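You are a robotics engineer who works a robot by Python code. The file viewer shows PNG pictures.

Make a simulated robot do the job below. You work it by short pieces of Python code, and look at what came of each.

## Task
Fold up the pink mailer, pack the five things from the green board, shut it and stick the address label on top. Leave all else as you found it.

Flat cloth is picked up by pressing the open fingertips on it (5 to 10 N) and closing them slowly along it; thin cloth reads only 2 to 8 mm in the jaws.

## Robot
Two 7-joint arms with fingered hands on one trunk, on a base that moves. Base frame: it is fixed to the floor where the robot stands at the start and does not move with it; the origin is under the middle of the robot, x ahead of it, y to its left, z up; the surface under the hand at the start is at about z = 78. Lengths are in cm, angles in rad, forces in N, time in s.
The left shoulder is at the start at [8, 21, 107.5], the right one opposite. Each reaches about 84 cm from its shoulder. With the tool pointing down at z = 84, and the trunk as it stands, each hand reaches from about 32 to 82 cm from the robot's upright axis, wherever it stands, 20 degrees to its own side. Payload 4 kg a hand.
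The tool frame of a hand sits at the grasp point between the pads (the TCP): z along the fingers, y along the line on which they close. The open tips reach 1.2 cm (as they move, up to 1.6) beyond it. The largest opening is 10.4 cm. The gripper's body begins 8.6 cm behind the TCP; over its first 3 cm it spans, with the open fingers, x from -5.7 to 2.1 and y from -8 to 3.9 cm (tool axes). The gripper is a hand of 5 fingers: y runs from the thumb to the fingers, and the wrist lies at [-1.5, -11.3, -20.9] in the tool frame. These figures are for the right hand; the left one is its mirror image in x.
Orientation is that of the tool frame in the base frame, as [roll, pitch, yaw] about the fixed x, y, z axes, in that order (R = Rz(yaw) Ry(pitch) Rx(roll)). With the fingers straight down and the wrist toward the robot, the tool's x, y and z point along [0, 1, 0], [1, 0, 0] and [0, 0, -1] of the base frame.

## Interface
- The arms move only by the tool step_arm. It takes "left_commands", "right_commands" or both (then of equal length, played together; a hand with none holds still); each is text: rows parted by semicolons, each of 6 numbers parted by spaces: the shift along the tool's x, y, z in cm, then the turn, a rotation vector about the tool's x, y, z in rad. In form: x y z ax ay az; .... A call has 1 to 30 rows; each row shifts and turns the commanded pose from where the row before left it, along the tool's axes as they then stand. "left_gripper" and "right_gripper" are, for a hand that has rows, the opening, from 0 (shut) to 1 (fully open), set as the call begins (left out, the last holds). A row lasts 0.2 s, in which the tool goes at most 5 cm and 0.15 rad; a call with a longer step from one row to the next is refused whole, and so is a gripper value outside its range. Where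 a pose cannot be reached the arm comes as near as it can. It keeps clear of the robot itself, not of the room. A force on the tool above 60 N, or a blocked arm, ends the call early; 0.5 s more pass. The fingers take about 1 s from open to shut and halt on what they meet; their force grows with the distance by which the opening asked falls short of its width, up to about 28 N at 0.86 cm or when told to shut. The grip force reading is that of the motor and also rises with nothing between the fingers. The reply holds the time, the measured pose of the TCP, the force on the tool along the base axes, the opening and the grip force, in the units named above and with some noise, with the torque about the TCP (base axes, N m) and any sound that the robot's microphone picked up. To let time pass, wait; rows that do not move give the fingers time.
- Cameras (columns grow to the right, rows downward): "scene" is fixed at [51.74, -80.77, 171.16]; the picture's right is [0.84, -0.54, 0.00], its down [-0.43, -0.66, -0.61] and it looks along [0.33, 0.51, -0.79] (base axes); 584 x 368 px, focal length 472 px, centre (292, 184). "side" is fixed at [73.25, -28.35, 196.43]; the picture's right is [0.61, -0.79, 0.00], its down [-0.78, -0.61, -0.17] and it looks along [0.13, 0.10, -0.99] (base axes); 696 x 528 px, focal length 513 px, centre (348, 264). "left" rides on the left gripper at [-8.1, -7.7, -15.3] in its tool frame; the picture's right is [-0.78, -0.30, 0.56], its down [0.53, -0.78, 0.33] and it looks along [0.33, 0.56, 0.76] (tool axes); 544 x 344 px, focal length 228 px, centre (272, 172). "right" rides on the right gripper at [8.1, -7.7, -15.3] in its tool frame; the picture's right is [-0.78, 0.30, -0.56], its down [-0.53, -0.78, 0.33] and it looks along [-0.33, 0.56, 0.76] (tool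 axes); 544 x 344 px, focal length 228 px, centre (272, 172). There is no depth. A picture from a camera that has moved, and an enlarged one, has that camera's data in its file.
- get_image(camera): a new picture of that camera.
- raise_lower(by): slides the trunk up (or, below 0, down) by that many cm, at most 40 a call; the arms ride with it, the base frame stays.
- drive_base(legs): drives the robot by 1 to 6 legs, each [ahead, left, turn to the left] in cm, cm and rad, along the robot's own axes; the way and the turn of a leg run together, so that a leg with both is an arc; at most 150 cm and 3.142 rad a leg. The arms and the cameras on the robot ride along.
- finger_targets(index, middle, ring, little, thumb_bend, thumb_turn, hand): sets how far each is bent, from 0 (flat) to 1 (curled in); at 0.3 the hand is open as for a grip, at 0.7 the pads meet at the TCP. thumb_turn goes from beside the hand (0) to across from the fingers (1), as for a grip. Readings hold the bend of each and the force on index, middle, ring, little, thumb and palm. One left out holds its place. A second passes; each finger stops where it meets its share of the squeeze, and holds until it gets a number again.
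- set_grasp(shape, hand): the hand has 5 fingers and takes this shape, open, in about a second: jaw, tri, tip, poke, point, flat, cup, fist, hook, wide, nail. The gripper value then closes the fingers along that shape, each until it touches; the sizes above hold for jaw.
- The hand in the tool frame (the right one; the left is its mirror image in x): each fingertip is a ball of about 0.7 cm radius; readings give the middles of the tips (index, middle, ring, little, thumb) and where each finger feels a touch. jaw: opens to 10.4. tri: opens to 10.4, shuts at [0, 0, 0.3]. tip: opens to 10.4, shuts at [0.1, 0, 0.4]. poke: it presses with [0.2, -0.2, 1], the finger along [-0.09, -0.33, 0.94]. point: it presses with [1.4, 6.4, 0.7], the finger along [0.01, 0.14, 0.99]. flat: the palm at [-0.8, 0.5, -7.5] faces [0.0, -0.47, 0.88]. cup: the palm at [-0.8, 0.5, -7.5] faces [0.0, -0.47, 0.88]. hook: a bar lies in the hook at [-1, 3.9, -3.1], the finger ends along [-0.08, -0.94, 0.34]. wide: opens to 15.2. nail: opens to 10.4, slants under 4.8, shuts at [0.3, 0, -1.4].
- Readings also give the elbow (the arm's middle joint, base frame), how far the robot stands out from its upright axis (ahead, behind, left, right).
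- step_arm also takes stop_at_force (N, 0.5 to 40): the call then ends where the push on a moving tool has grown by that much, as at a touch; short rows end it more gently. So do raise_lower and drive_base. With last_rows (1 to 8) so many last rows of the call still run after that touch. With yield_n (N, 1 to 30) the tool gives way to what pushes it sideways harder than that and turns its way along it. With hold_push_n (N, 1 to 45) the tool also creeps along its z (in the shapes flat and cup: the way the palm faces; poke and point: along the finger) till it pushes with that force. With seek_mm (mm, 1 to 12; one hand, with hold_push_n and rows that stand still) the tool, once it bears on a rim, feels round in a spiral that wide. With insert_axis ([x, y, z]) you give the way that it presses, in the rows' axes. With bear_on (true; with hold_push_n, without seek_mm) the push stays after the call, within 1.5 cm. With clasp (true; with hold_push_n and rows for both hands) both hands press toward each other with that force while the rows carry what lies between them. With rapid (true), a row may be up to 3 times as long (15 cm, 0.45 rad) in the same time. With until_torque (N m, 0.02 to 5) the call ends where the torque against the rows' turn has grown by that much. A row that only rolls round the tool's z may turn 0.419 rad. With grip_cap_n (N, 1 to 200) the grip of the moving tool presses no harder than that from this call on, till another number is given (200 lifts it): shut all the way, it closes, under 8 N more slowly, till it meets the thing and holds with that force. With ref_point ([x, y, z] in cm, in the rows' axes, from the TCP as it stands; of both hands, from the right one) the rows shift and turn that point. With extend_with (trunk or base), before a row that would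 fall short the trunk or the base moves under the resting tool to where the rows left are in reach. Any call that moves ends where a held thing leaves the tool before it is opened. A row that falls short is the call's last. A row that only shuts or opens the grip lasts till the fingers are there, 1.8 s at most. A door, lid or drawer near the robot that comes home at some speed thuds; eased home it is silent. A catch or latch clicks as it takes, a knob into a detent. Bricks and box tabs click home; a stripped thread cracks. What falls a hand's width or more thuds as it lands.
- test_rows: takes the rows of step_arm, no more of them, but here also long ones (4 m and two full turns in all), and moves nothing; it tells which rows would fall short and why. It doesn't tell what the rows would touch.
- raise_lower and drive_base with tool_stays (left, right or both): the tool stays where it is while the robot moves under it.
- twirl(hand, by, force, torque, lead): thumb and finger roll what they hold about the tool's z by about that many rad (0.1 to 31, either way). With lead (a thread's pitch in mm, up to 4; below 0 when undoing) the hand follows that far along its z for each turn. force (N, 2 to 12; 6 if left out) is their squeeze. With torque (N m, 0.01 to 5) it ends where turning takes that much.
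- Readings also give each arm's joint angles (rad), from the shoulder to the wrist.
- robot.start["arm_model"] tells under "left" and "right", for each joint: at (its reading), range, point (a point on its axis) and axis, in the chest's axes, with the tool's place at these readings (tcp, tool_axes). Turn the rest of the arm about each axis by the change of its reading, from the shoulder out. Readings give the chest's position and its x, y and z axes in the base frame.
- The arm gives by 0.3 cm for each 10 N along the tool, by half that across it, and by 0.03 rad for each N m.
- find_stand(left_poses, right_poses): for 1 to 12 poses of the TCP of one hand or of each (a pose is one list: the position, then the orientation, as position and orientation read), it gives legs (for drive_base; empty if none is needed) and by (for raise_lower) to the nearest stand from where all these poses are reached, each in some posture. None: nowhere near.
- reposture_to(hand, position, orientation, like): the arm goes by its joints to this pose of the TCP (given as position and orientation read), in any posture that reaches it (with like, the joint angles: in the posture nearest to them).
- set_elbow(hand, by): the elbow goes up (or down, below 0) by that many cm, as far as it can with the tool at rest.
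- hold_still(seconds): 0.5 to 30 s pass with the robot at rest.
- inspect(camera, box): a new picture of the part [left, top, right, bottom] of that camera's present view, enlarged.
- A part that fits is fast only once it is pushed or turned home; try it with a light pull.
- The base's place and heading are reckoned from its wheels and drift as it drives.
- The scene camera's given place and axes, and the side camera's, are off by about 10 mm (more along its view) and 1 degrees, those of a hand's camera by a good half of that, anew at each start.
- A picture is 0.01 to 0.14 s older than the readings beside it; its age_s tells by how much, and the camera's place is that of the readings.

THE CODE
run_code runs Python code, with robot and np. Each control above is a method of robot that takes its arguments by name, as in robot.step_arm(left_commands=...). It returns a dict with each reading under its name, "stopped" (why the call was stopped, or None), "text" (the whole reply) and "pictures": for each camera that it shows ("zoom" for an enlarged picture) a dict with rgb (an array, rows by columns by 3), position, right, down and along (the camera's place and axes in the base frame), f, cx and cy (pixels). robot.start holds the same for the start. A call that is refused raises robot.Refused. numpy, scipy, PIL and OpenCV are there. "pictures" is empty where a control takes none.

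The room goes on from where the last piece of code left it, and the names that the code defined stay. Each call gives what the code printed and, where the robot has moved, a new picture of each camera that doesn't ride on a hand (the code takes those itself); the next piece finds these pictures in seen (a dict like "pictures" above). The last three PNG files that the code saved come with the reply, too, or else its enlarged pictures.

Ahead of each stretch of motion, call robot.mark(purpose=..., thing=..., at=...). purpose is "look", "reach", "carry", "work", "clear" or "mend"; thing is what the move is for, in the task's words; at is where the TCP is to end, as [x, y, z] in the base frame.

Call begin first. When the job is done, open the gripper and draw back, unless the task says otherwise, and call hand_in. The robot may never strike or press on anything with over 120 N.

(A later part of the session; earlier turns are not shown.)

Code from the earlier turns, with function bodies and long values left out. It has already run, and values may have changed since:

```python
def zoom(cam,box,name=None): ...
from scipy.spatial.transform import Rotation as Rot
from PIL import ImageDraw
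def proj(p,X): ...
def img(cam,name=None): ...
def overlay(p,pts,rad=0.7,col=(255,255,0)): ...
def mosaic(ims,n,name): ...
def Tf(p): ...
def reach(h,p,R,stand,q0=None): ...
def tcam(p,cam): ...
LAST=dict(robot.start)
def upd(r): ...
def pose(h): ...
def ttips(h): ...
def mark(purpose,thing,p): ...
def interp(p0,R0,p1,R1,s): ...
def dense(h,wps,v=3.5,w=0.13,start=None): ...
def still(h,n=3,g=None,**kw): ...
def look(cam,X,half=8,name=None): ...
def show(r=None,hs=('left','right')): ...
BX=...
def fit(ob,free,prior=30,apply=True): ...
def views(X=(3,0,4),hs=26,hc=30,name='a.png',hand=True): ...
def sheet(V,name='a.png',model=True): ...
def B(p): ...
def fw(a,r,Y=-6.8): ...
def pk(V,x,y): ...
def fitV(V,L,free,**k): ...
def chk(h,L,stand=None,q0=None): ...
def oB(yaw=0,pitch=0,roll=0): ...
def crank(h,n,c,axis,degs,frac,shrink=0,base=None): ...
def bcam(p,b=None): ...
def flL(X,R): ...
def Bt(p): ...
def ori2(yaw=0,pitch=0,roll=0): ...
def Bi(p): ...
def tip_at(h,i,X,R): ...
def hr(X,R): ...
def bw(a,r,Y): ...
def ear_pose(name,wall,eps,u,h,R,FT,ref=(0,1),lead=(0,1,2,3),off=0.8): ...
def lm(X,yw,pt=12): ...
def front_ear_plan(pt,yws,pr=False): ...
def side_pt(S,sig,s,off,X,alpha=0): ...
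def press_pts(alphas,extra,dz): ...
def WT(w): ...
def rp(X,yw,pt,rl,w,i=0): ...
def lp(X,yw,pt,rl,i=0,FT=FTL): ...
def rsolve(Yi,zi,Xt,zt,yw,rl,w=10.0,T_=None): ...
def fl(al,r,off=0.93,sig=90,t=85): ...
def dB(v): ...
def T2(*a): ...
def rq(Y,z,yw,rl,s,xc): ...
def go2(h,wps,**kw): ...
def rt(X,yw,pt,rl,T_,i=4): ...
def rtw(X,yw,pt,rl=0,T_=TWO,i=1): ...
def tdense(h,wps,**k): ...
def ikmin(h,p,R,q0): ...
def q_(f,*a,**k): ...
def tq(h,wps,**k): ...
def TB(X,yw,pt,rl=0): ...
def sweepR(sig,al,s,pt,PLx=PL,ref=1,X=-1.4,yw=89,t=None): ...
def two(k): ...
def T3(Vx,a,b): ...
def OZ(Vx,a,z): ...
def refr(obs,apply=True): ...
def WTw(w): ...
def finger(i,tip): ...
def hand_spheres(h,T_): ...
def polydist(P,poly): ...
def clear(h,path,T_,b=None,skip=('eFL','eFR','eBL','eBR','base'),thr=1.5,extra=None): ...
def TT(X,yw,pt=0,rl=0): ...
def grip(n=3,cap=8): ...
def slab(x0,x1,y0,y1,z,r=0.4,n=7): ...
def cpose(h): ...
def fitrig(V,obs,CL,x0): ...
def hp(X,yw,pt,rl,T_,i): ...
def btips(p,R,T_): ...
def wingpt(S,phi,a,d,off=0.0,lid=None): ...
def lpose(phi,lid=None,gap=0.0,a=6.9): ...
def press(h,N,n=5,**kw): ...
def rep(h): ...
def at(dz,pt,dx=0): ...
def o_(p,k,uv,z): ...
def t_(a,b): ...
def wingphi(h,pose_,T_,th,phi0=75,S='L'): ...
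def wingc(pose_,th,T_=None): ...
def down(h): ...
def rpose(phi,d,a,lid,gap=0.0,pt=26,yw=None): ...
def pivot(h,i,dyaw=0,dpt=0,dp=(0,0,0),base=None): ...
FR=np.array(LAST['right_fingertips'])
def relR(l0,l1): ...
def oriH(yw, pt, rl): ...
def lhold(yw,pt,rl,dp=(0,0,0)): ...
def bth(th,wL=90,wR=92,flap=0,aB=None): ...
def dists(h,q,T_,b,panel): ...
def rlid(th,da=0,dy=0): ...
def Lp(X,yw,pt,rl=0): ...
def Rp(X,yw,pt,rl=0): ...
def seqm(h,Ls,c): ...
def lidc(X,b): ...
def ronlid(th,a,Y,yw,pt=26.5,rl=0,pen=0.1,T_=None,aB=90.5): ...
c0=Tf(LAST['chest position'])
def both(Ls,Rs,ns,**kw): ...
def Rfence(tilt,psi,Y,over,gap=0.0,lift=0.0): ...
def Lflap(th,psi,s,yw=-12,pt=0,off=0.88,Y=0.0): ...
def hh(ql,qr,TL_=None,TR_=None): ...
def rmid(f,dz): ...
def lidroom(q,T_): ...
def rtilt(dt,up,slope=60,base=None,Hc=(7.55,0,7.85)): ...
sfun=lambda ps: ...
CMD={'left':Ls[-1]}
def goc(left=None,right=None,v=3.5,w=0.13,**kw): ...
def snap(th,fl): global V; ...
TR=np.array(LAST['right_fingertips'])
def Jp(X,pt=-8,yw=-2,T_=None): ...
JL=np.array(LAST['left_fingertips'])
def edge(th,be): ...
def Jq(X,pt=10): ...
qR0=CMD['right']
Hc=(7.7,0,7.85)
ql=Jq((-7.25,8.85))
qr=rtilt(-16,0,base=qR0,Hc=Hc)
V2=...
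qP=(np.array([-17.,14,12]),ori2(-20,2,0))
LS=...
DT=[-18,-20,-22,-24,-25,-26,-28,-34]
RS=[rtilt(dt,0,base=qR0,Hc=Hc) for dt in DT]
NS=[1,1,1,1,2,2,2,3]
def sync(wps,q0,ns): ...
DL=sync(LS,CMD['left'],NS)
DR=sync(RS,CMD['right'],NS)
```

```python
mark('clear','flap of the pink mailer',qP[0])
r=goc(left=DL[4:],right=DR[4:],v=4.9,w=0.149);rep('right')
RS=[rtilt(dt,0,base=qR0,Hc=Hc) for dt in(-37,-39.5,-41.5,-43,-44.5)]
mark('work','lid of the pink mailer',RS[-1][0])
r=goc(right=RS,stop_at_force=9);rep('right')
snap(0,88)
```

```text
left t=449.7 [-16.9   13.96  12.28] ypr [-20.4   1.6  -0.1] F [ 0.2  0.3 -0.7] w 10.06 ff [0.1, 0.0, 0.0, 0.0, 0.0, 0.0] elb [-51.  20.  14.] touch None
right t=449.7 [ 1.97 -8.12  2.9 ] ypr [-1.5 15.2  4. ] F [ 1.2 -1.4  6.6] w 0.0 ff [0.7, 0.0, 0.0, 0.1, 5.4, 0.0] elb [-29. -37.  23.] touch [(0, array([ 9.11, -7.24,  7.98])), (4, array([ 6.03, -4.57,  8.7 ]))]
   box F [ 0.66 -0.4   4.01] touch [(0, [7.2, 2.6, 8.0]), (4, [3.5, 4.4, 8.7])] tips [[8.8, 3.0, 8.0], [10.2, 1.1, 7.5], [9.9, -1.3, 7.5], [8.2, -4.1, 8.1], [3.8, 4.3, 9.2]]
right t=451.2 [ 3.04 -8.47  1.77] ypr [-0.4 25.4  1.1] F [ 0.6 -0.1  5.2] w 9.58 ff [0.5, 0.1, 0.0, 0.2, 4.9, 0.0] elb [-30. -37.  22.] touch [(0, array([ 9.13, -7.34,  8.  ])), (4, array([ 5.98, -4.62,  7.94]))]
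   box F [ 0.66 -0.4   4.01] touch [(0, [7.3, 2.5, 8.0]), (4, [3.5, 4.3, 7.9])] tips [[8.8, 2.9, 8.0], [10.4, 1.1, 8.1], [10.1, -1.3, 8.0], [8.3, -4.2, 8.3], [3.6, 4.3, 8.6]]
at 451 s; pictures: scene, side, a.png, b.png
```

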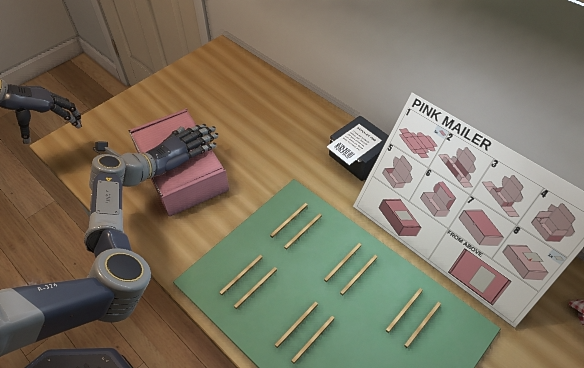

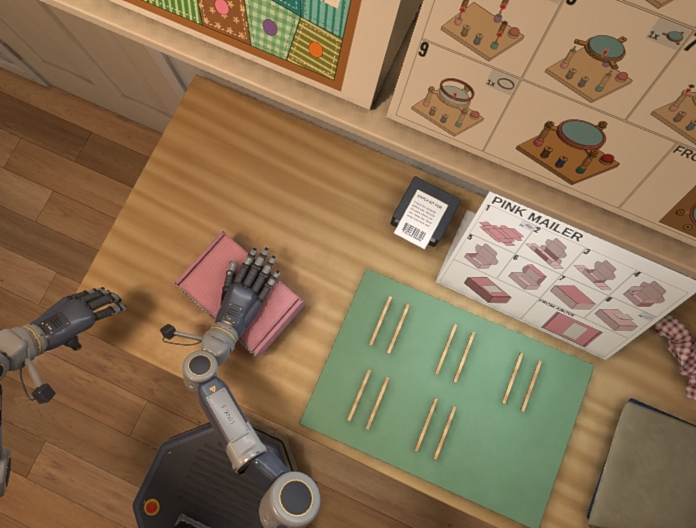

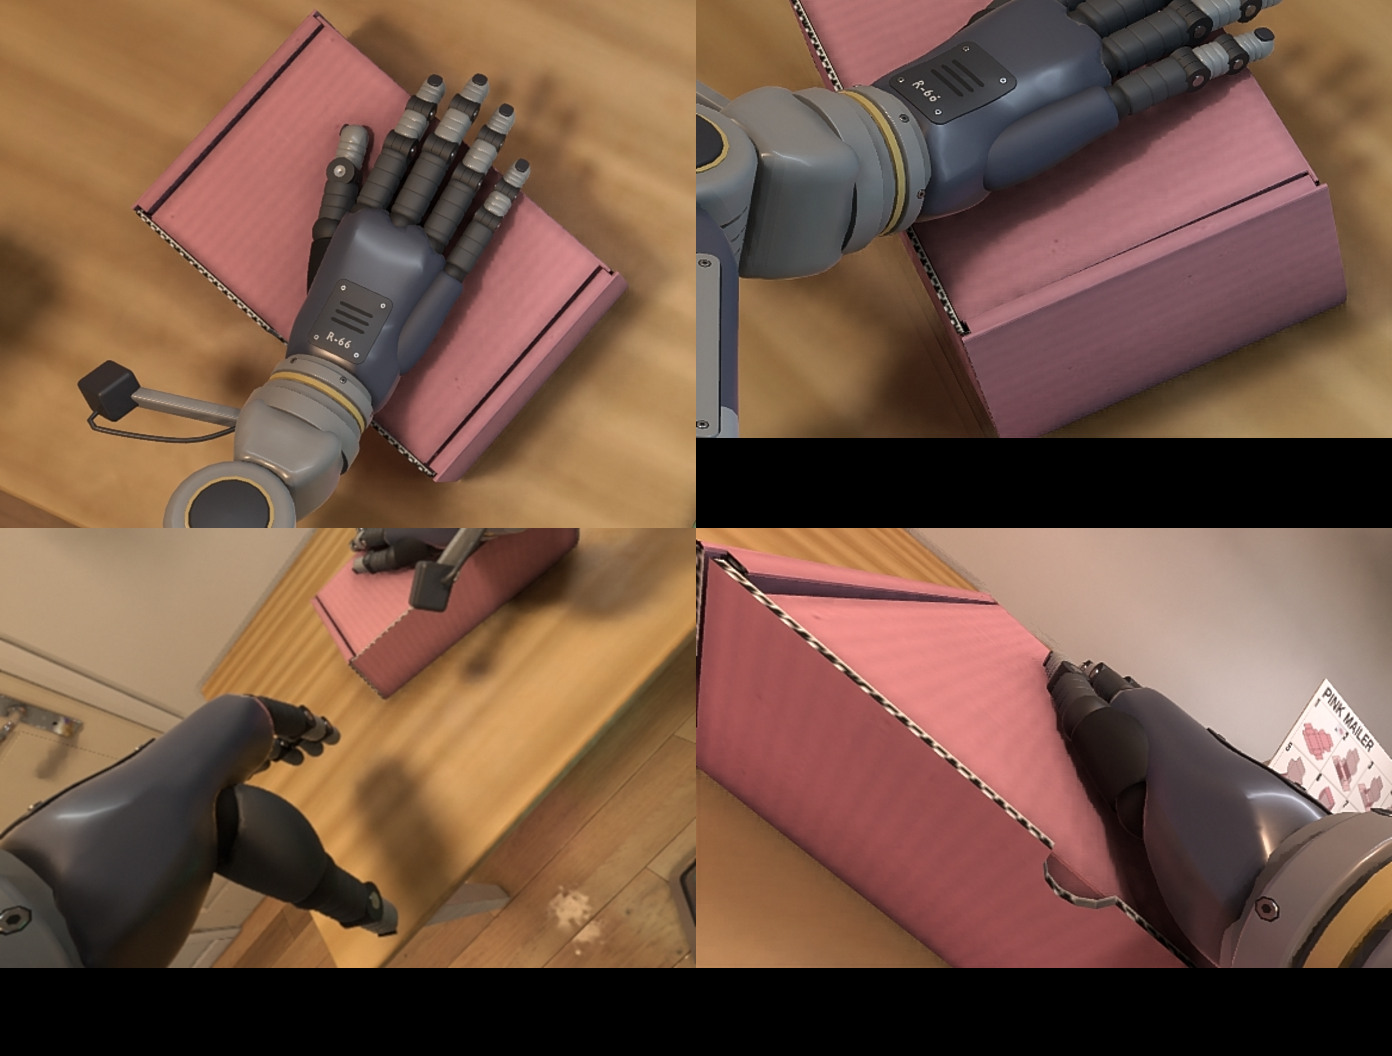

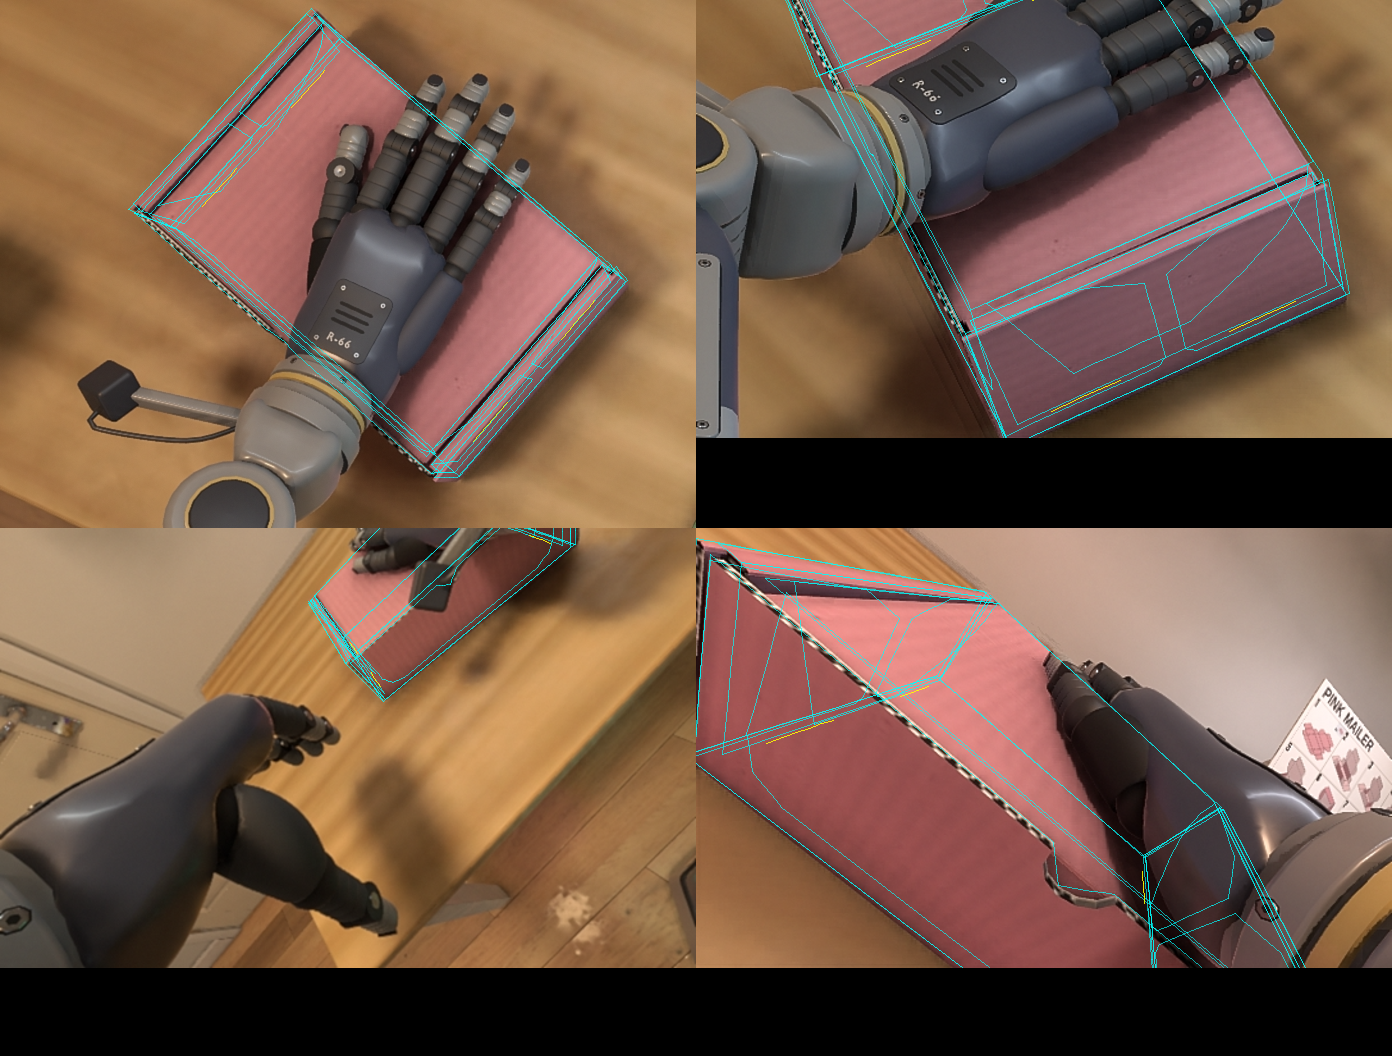

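```python
V2={'a':look('scene',(32,-38,6),11),'b':look('side',(32,-38,6),11)}
V2['c']=tcam(zoom('scene',[430,235,560,317],None),'scene');V2['d']=tcam(zoom('side',[530,295,640,360],None),'side')
sheet(V2,'a.png',False)
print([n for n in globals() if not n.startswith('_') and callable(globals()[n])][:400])
```

```text
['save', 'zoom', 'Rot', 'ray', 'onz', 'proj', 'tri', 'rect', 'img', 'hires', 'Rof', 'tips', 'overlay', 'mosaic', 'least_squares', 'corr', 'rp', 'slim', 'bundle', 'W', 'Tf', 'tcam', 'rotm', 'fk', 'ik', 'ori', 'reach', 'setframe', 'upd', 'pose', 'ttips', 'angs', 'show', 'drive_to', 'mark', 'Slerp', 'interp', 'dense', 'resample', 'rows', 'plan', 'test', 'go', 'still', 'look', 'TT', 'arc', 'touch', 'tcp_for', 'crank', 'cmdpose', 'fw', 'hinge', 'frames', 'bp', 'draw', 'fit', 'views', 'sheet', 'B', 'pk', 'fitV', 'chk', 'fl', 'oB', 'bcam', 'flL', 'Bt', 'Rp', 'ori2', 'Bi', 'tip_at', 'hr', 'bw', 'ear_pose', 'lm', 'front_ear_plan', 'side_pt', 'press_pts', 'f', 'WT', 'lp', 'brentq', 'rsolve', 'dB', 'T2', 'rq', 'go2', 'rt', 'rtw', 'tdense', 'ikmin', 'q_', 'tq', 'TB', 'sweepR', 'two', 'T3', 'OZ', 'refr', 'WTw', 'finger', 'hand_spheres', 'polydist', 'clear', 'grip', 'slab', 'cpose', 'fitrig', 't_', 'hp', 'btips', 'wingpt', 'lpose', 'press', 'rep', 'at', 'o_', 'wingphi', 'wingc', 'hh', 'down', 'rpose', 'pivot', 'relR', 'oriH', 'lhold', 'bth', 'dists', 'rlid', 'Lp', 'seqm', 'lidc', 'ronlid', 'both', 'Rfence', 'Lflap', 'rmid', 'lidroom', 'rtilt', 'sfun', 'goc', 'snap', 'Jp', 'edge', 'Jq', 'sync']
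at 451 s; pictures: a.png
```

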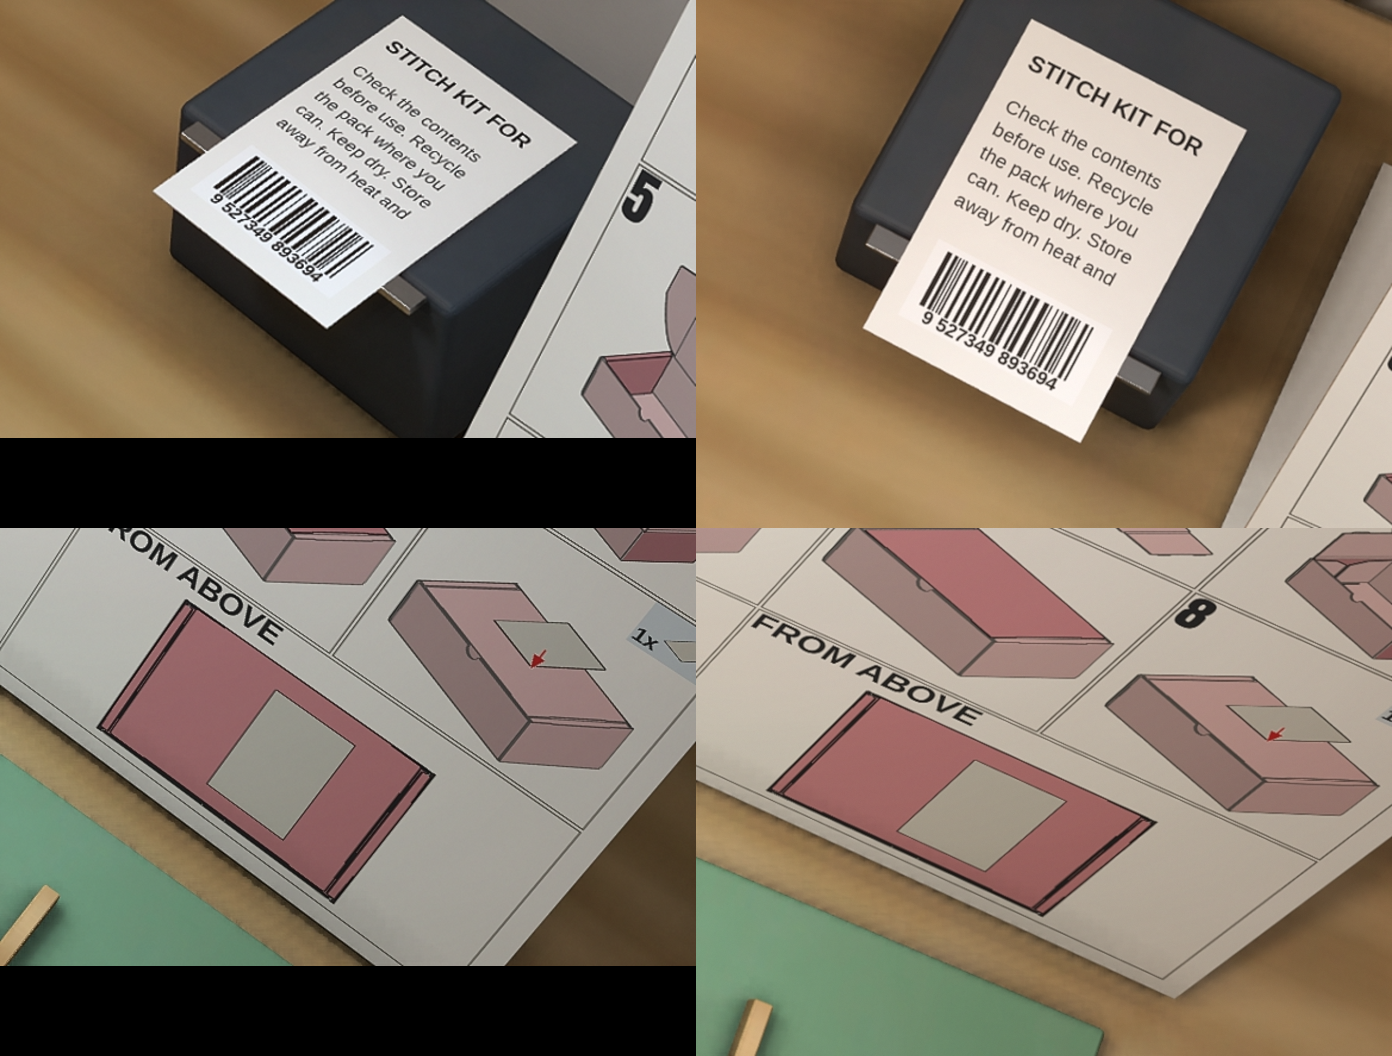

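```python
import cv2
for bx,lb in[([(187,600),(435,773),(334,902),(97,727)],[(276,690),(355,746),(285,839),(206,782)]),([(869,692),(1157,822),(1042,916),(767,790)],[(974,760),(1067,801),(985,871),(897,831)])]:
    Hm=cv2.getPerspectiveTransform(np.float32(bx),np.float32([(7.85,12.05),(7.85,-12.05),(-7.85,-12.05),(-7.85,12.05)]));o=cv2.perspectiveTransform(np.float32([lb]),Hm)[0];print(o.round(1).tolist(),o.mean(0))
for n,a,b in[('nl',(153,190),(863,328)),('nr',(329,328),(1081,442)),('fr',(578,143),(1246,129)),('fl',(403,16),(1030,20)),('bar fl',(181,134),(866,247)),('bar fr',(412,307),(1149,391)),('bar bl',(196,121),(876,225)),('bar br',(427,293),(1161,368))]: print(n,T3(V2,a,b))
JR=WT(10.4)
def Lgrip(pt,back=0.0,up=0.0): 
    R=ori2(-4.4,pt,0);return np.array([27.1,-37.4,7.6])+Rot.from_euler('z',-4.4,degrees=True).apply([1.35-back,0,up]),R
def Lplace(pt,z): return TB((-4.1,-1.8,z),0,pt)
def seq2(h,Ls,c):
    q=np.array(LAST[h+'_joint angles']);o=[]
    for p,R in Ls:
        q,e,m,pts=reach(h,p,R,c,q);o.append((float(round(m,2) if e<0.3 else -round(e,1)),pts[3].round().astype(int).tolist()))
    return o
for d in[(6,0,0),(8,0,-6),(10,0,0),(14,0,0),(10,6,0),(12,10,0),(14,14,0),(10,6,8),(16,10,8)]:
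    print(d,seq2('right',[Lgrip(50,5,4),Lgrip(55),Lgrip(55,2,9),Lplace(55,16),Lplace(55,9.5)],c0+d))
```

```text
[[5.599999904632568, 1.7999999523162842], [5.599999904632568, -5.900000095367432], [-5.699999809265137, -6.0], [-5.800000190734863, 1.899999976158142]] [-0.06 -2.04]
[[5.699999809265137, 1.899999976158142], [5.800000190734863, -5.800000190734863], [-5.699999809265137, -5.900000095367432], [-5.800000190734863, 1.7999999523162842]] [-0.01 -2.  ]
nl (array([ 27.38, -33.61,   7.67]), 0.0)
nr (array([ 26.86, -41.21,   7.62]), 0.3)
fr (array([ 38.25, -42.04,   7.64]), 0.3)
fl (array([ 38.74, -34.47,   7.71]), 1.1)
bar fl (array([ 29.81, -32.67,   7.66]), 0.0)
bar fr (array([ 29.22, -42.52,   7.65]), 1.0)
bar bl (array([ 30.57, -32.66,   7.68]), 0.5)
bar br (array([ 30.  , -42.54,   7.69]), 0.7)
(6, 0, 0) [(0.78, [-29, -45, 18]), (-0.6, [-23, -38, 23]), (0.69, [-27, -43, 19]), (0.66, [-40, -29, 12]), (0.67, [-41, -30, 12])]
(8, 0, -6) [(1.05, [-27, -49, 13]), (0.59, [-24, -46, 15]), (0.96, [-25, -46, 13]), (0.62, [-38, -28, 6]), (0.65, [-40, -29, 5])]
(10, 0, 0) [(1.02, [-28, -47, 16]), (0.49, [-22, -46, 21]), (0.95, [-26, -45, 17]), (0.58, [-38, -30, 11]), (0.59, [-39, -31, 11])]
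(14, 0, 0) [(1.21, [-28, -48, 14]), (0.74, [-22, -48, 17]), (1.16, [-26, -46, 14]), (0.49, [-35, -31, 11]), (0.5, [-36, -32, 10])]
(10, 6, 0) [(1.0, [-29, -42, 15]), (0.28, [-22, -43, 22]), (0.93, [-27, -41, 16]), (0.62, [-39, -29, 10]), (0.67, [-40, -30, 10])]
(12, 10, 0) [(1.07, [-30, -40, 15]), (0.58, [-23, -28, 16]), (1.01, [-27, -38, 16]), (0.66, [-40, -29, 10]), (0.71, [-42, -29, 10])]
(14, 14, 0) [(0.99, [-30, -39, 15]), (0.65, [-24, -28, 15]), (1.06, [-27, -37, 16]), (0.69, [-47, -24, 10]), (0.88, [-46, -26, 10])]
(10, 6, 8) [(0.57, [-27, -45, 26]), (-3.0, [-21, -38, 29]), (0.49, [-25, -45, 28]), (0.61, [-39, -31, 18]), (0.63, [-40, -30, 18])]
(16, 10, 8) [(0.65, [-28, -44, 24]), (0.05, [-19, -41, 28]), (0.6, [-26, -44, 26]), (0.47, [-35, -32, 18]), (0.5, [-36, -31, 18])]
at 451 s; pictures: none, as the robot has not moved
```

```python
P,R=CMD['right'];qD=(np.array([9.5,-37,12.0]),ori2(-4.3,50,0))
wp=[(P+[0,0,1.2],R,1.2),(P+[0,-2,5.0],R),(np.array([5.5,-20,10.0]),ori2(-2,34,0)),(np.array([8,-31,12.0]),ori2(-4,45,0)),qD]
BX.update(bth(-1,flap=88));D=dense('right',wp,3.8,0.12,CMD['right'])
print(len(D),clear('right',D[2:],FR,thr=3),seqm('right',[w[:2] for w in wp],c0))
mark('reach','address label',qD[0])
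r=goc(right=wp,v=3.8,w=0.12)
r=upd(robot.set_grasp(shape='tri',hand='right'));show(r,['right']);print(LAST['right_fingertips'])
snap(0,88)
```

```text
12 {} [np.float64(0.85), np.float64(1.01), np.float64(1.15), np.float64(1.24), np.float64(1.22)]
right t=454.5 [  9.5  -37.08  11.71] ypr [-4.1 49.6  0.1] F [ 0.7  0.3 -0.3] w 0.0 ff [0.1, 0.0, 0.1, 0.0, 0.1, 0.0] elb [-38. -55.  21.] touch None
right t=455.4 [  9.49 -37.08  11.71] ypr [-4.1 49.6  0.1] F [ 0.3 -0.4  0.7] w 9.65 ff [0.0, 0.1, 0.1, 0.1, 0.1, 0.0] elb [-38. -55.  21.] touch None
[[0.85, 6.04, 0.11], [-0.95, 5.91, 0.44], [-2.47, -0.73, -5.02], [-3.72, -0.77, -5.76], [0.86, -5.18, 0.43]]
at 456 s; pictures: scene, side, a.png, b.png
```

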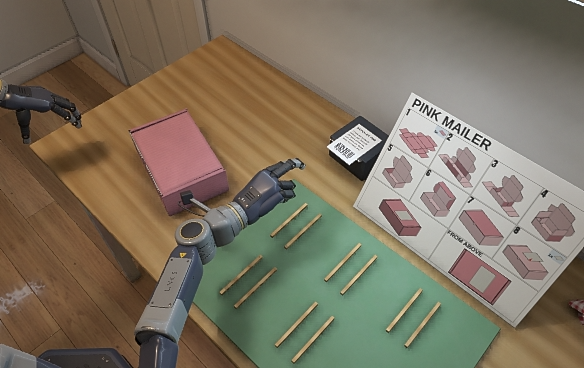

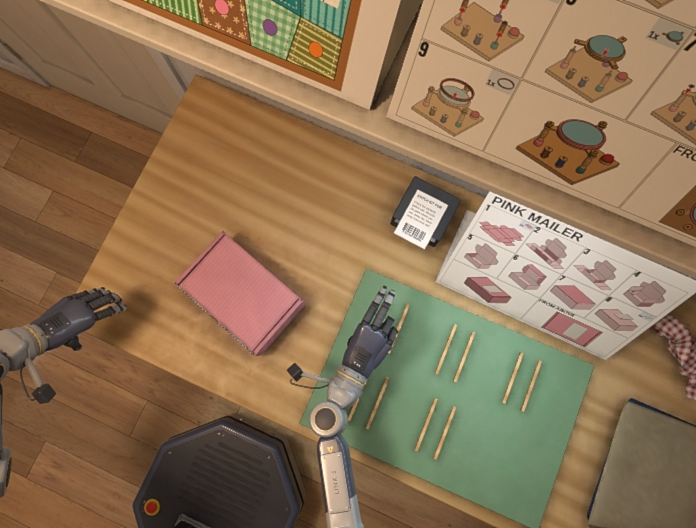

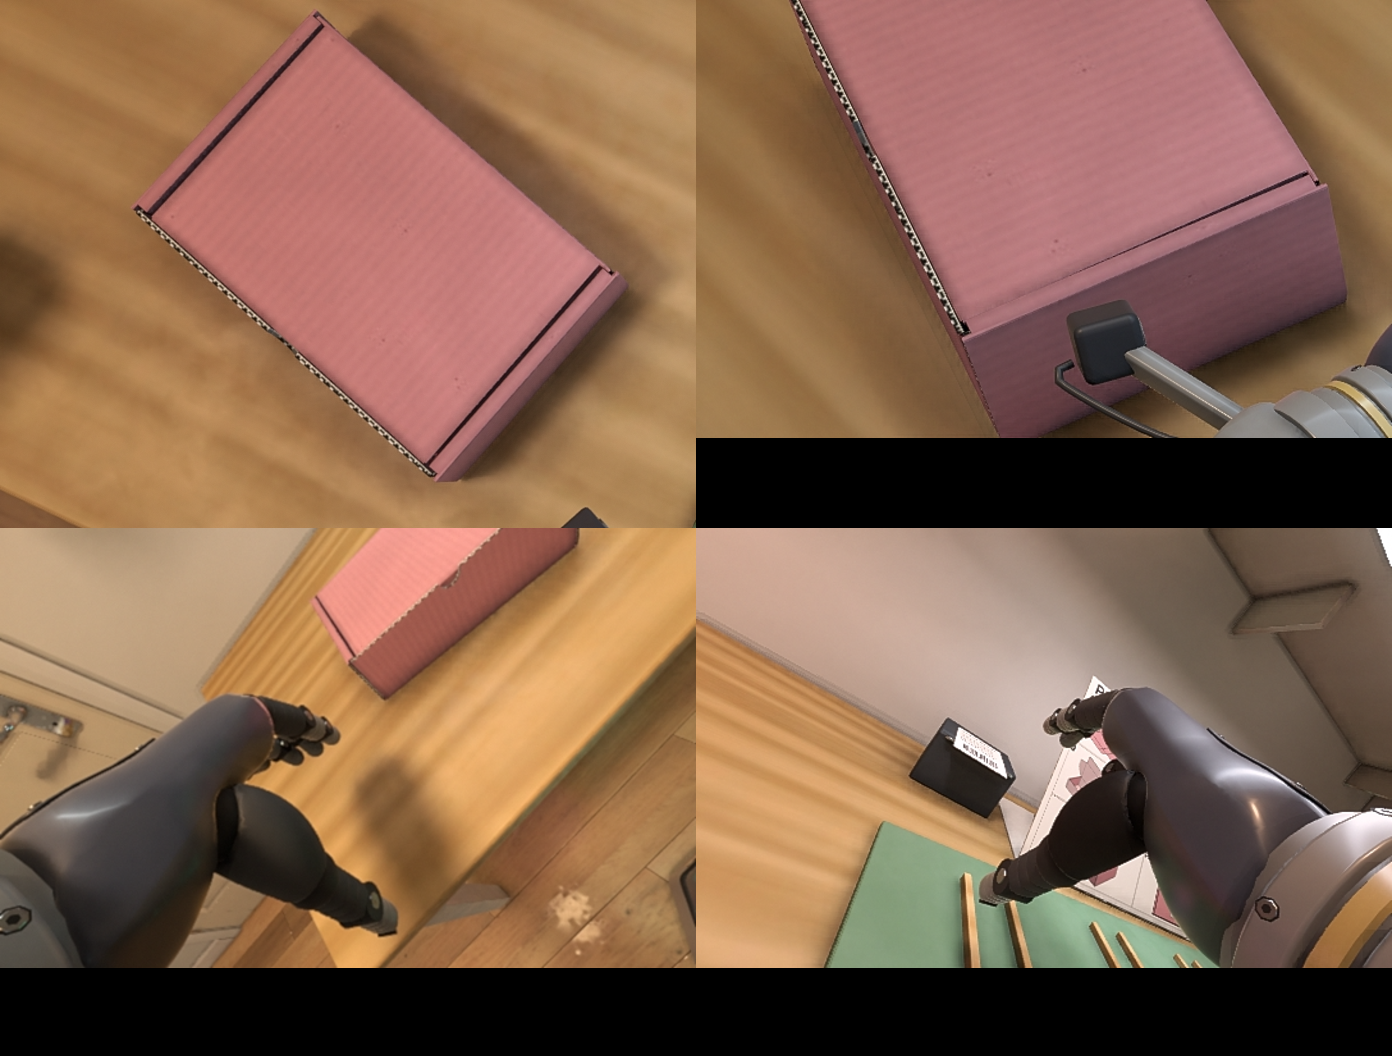

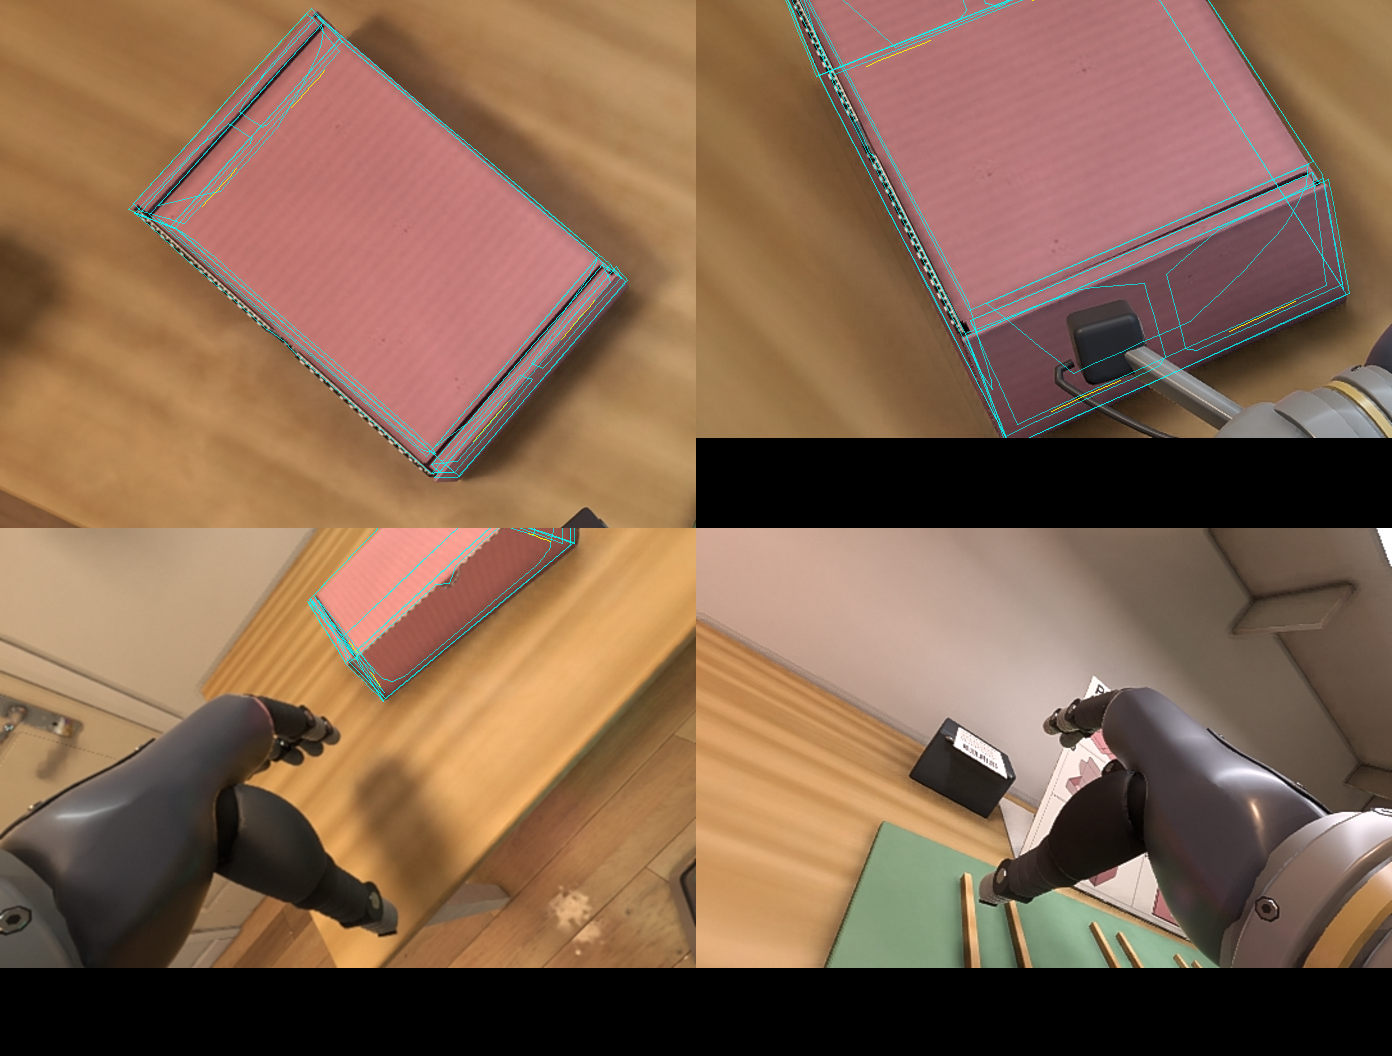

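```python
mark('reach','address label',qD[0]+[11.5,0,0])
r=upd(robot.drive_base(legs=[[11.5,0,0]]));show(r);c0=Tf(LAST['chest position']);print(c0)
V2={'a':look('scene',(24,-38,9),14),'b':look('side',(24,-38,9),14),'c':look('right',(30,-38,8),10),'d':tcam(img('left'),'left')}
lab=np.array([[27.38,-33.61,7.66],[26.86,-41.21,7.63],[38.25,-42.04,7.65],[38.74,-34.47,7.68]])
def ov(V,pts,name='a.png',rad=0.7,pts2=()):
    ims=[]
    for p in V.values():
        I_=overlay(p,pts,rad);d=ImageDraw.Draw(I_)
        for X in pts2:
            u=proj(p,X);d.ellipse([u[0]-2,u[1]-2,u[0]+2,u[1]+2],outline=(0,255,255))
        ims.append(I_.resize((696,int(696*p['rgb'].shape[0]/p['rgb'].shape[1]))))
    mosaic(ims,2,name)
ov(V2,list(ttips('right'))+list(ttips('left')),pts2=lab)
```

```text
left t=457.5 [-5.63 13.96 12.25] ypr [-20.3   1.6   0.1] F [ 0.4  0.  -0.7] w 10.06 ff [0.1, 0.0, 0.1, 0.0, 0.0, 0.0] elb [-40.  20.  14.] touch None
right t=457.5 [ 20.95 -36.99  11.88] ypr [-4.1 49.6  0.1] F [-0.5  0.  -0.4] w 10.29 ff [0.0, 0.0, 0.1, 0.1, 0.0, 0.0] elb [-27. -55.  21.] touch None
[-50.08 -16.74  39.57]
at 458 s; pictures: scene, side, a.png
```

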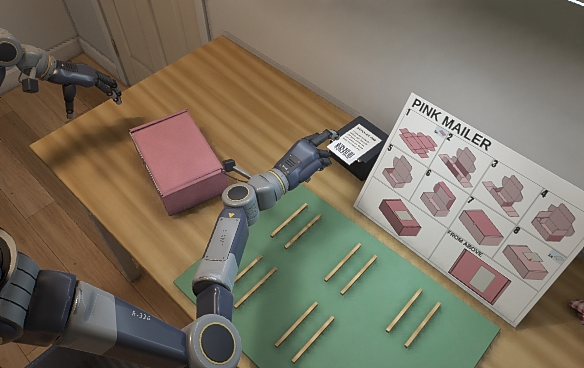

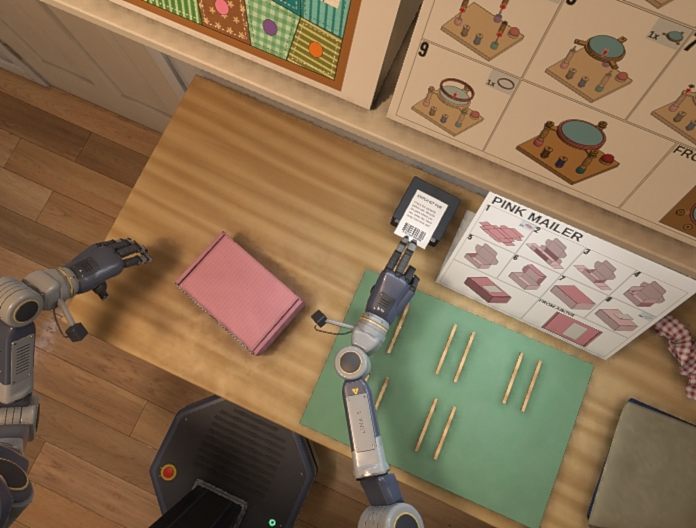

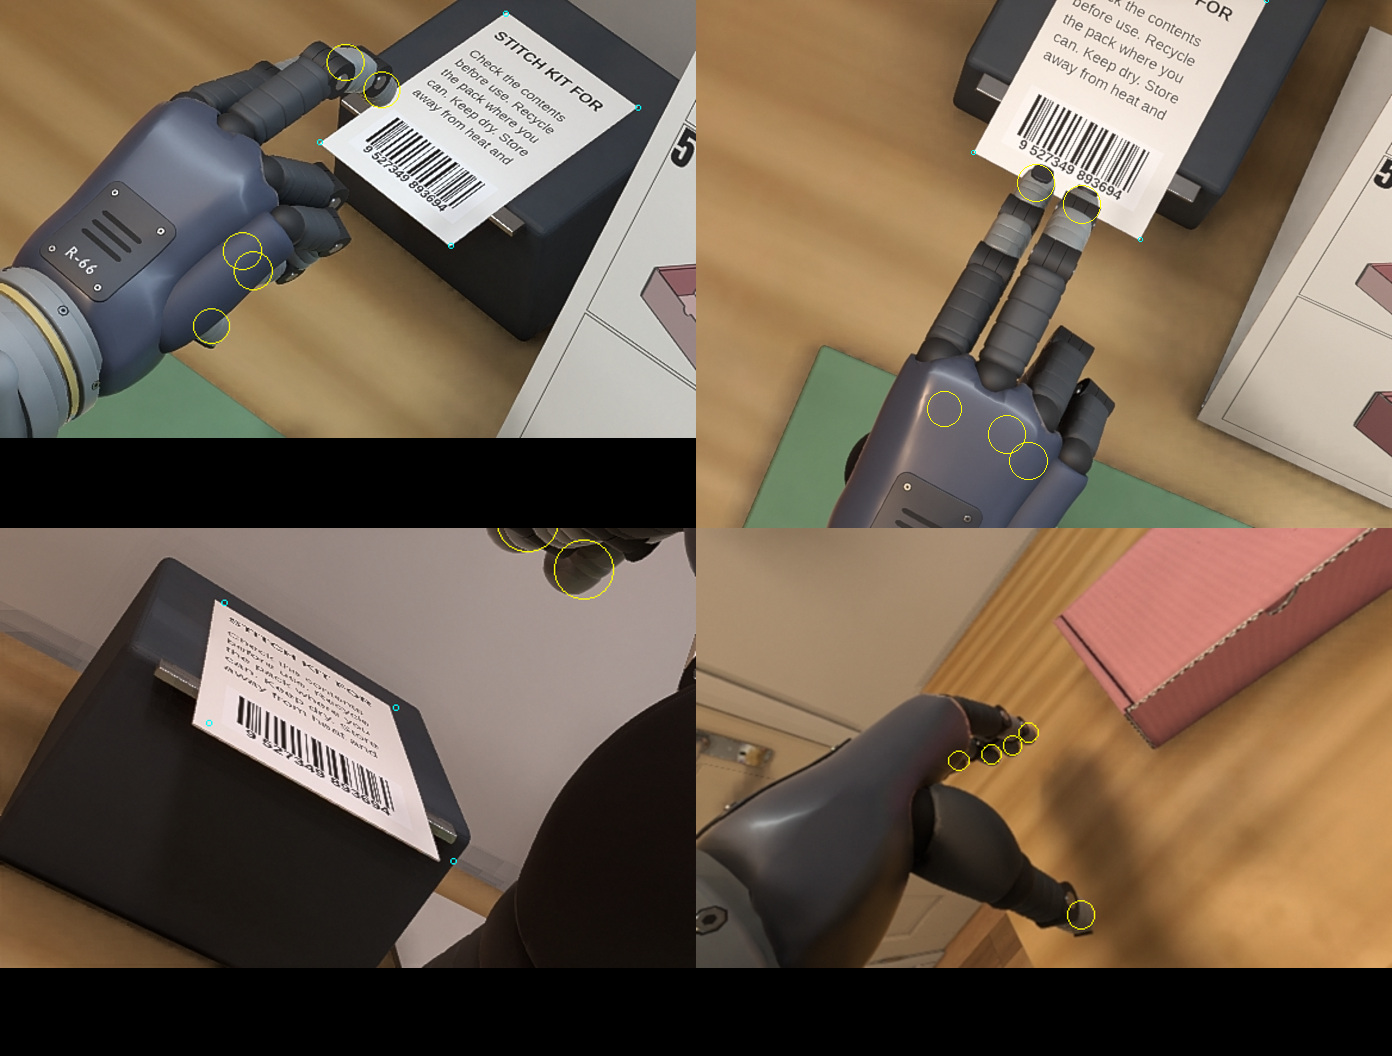

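```python
ux=Rot.from_euler('z',-4.2,degrees=True).apply([1,0,0]);E0=lab[:2].mean(0)
def Lg(d,dz,pt=60):
    R=ori2(-4.2,pt,0);return E0+d*ux+[0,0,dz-0.05]-R@[0,0,0.35],R
CMD['right']=pose('right');wp=[Lg(-2.6,1.6,56),(*Lg(-0.6,0.3),1.2),(*Lg(1.55,0),1.0)]
print(tq('right',wp),seq2('right',[w[:2] for w in wp],c0))
mark('reach','address label',wp[-1][0])
r=goc(right=wp,v=1.5,w=0.06,right_gripper=0.3);print(LAST['right_fingertips']);print(((ttips('right')-E0)@np.array([ux,np.cross([0,0,1],ux),[0,0,1]]).T).round(2))
V2={'a':look('scene',(27,-38,8),8),'b':look('side',(27,-38,8),8),'c':look('right',(29,-38,8),7),'d':look('scene',(10,-38,8),20)}
ov(V2,list(ttips('right')[[0,1,4]]),pts2=lab)
```

```text
(7, 'every row is in reach') [(0.89, [-27, -48, 16]), (0.55, [-24, -48, 19]), (0.42, [-21, -47, 20])]
right t=459.6 [ 28.36 -37.37   7.65] ypr [-3.7 60.1 -0.3] F [-0.3 -0.3  1. ] w 2.84 ff [0.1, 0.1, 0.1, 0.0, 0.0, 0.0] elb [-20. -48.  21.] touch None
[[0.85, 2.22, 0.42], [-0.9, 2.26, 0.34], [-2.53, -0.73, -5.58], [-3.71, -0.82, -6.18], [0.07, -2.3, 0.28]]
[[ 2.7   0.99  1.72]
 [ 2.65 -0.76  1.8 ]
 [-3.96 -2.41  2.16]
 [-4.53 -3.59  2.38]
 [ 0.33  0.19 -2.13]]
at 460 s; pictures: scene, side, a.png
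```

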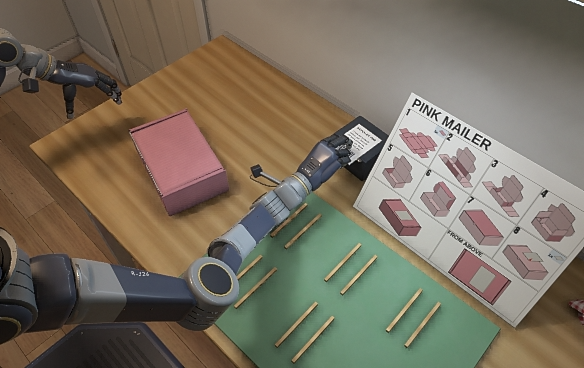

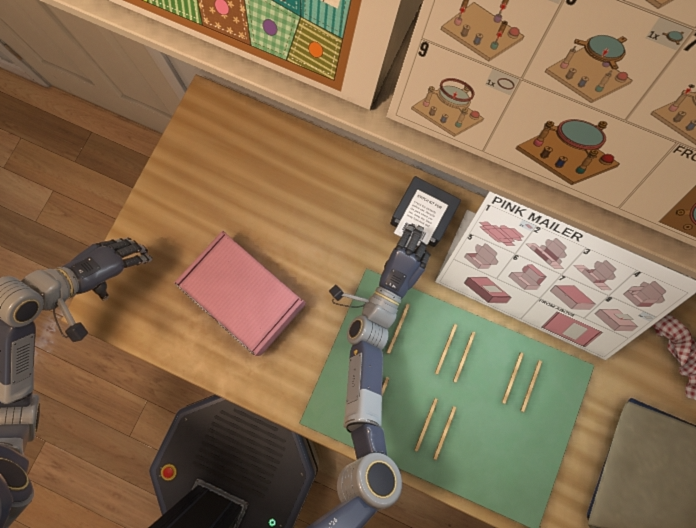

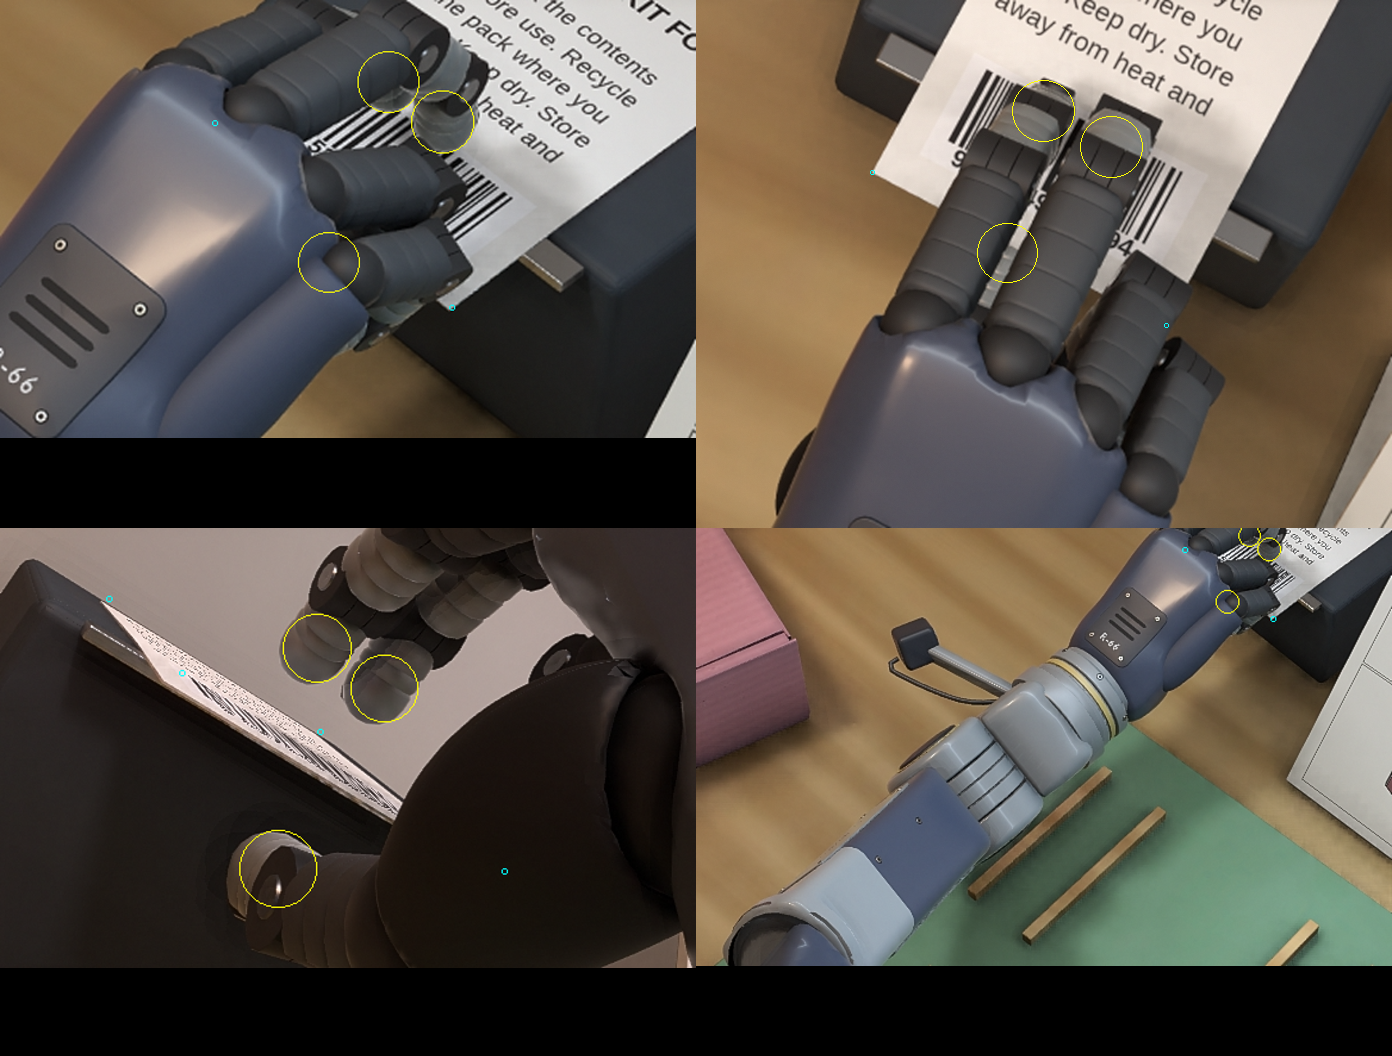

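```python
def labrel(): return ((ttips('right')-E0)@np.array([ux,np.cross([0,0,1],ux),[0,0,1]]).T).round(2)[[0,1,4]]
mark('reach','address label',pose('right')[0])
r=still('right',n=2,g=0,grip_cap_n=8);print(LAST['right_fingertips'],labrel(),[l for l in LAST['text'].split('\n') if 'grip' in l or 'sound' in l])
V2={'a':look('scene',(30,-38,8),9),'b':look('side',(30,-38,8),10),'c':look('right',(29,-38,8),7)}
ov(V2,list(ttips('right')[[0,1,4]]),pts2=lab)
```

```text
right t=461.3 [ 28.42 -37.48   7.83] ypr [-3.7 60.4 -0.2] F [ 0.1 -0.4  3.3] w 0.0 ff [4.2, 6.1, 0.0, 0.0, 5.5, 0.0] elb [-20. -48.  22.] touch [(0, array([ 29.2 , -36.72,   7.72])), (1, array([ 29.24, -38.3 ,   7.75])), (4, array([ 28.05, -37.42,   7.95]))]
[[0.81, 0.84, 0.39], [-0.88, 0.82, 0.44], [-2.48, -0.71, -5.85], [-3.58, -0.77, -6.59], [-0.05, -0.43, 0.3]] [[ 2.06  0.84  0.72]
 [ 2.1  -0.85  0.68]
 [ 1.35 -0.02 -0.34]] ['left_gripper_force: 0.0', 'right_gripper_force: 8.2']
at 461 s; pictures: scene, side, a.png
```

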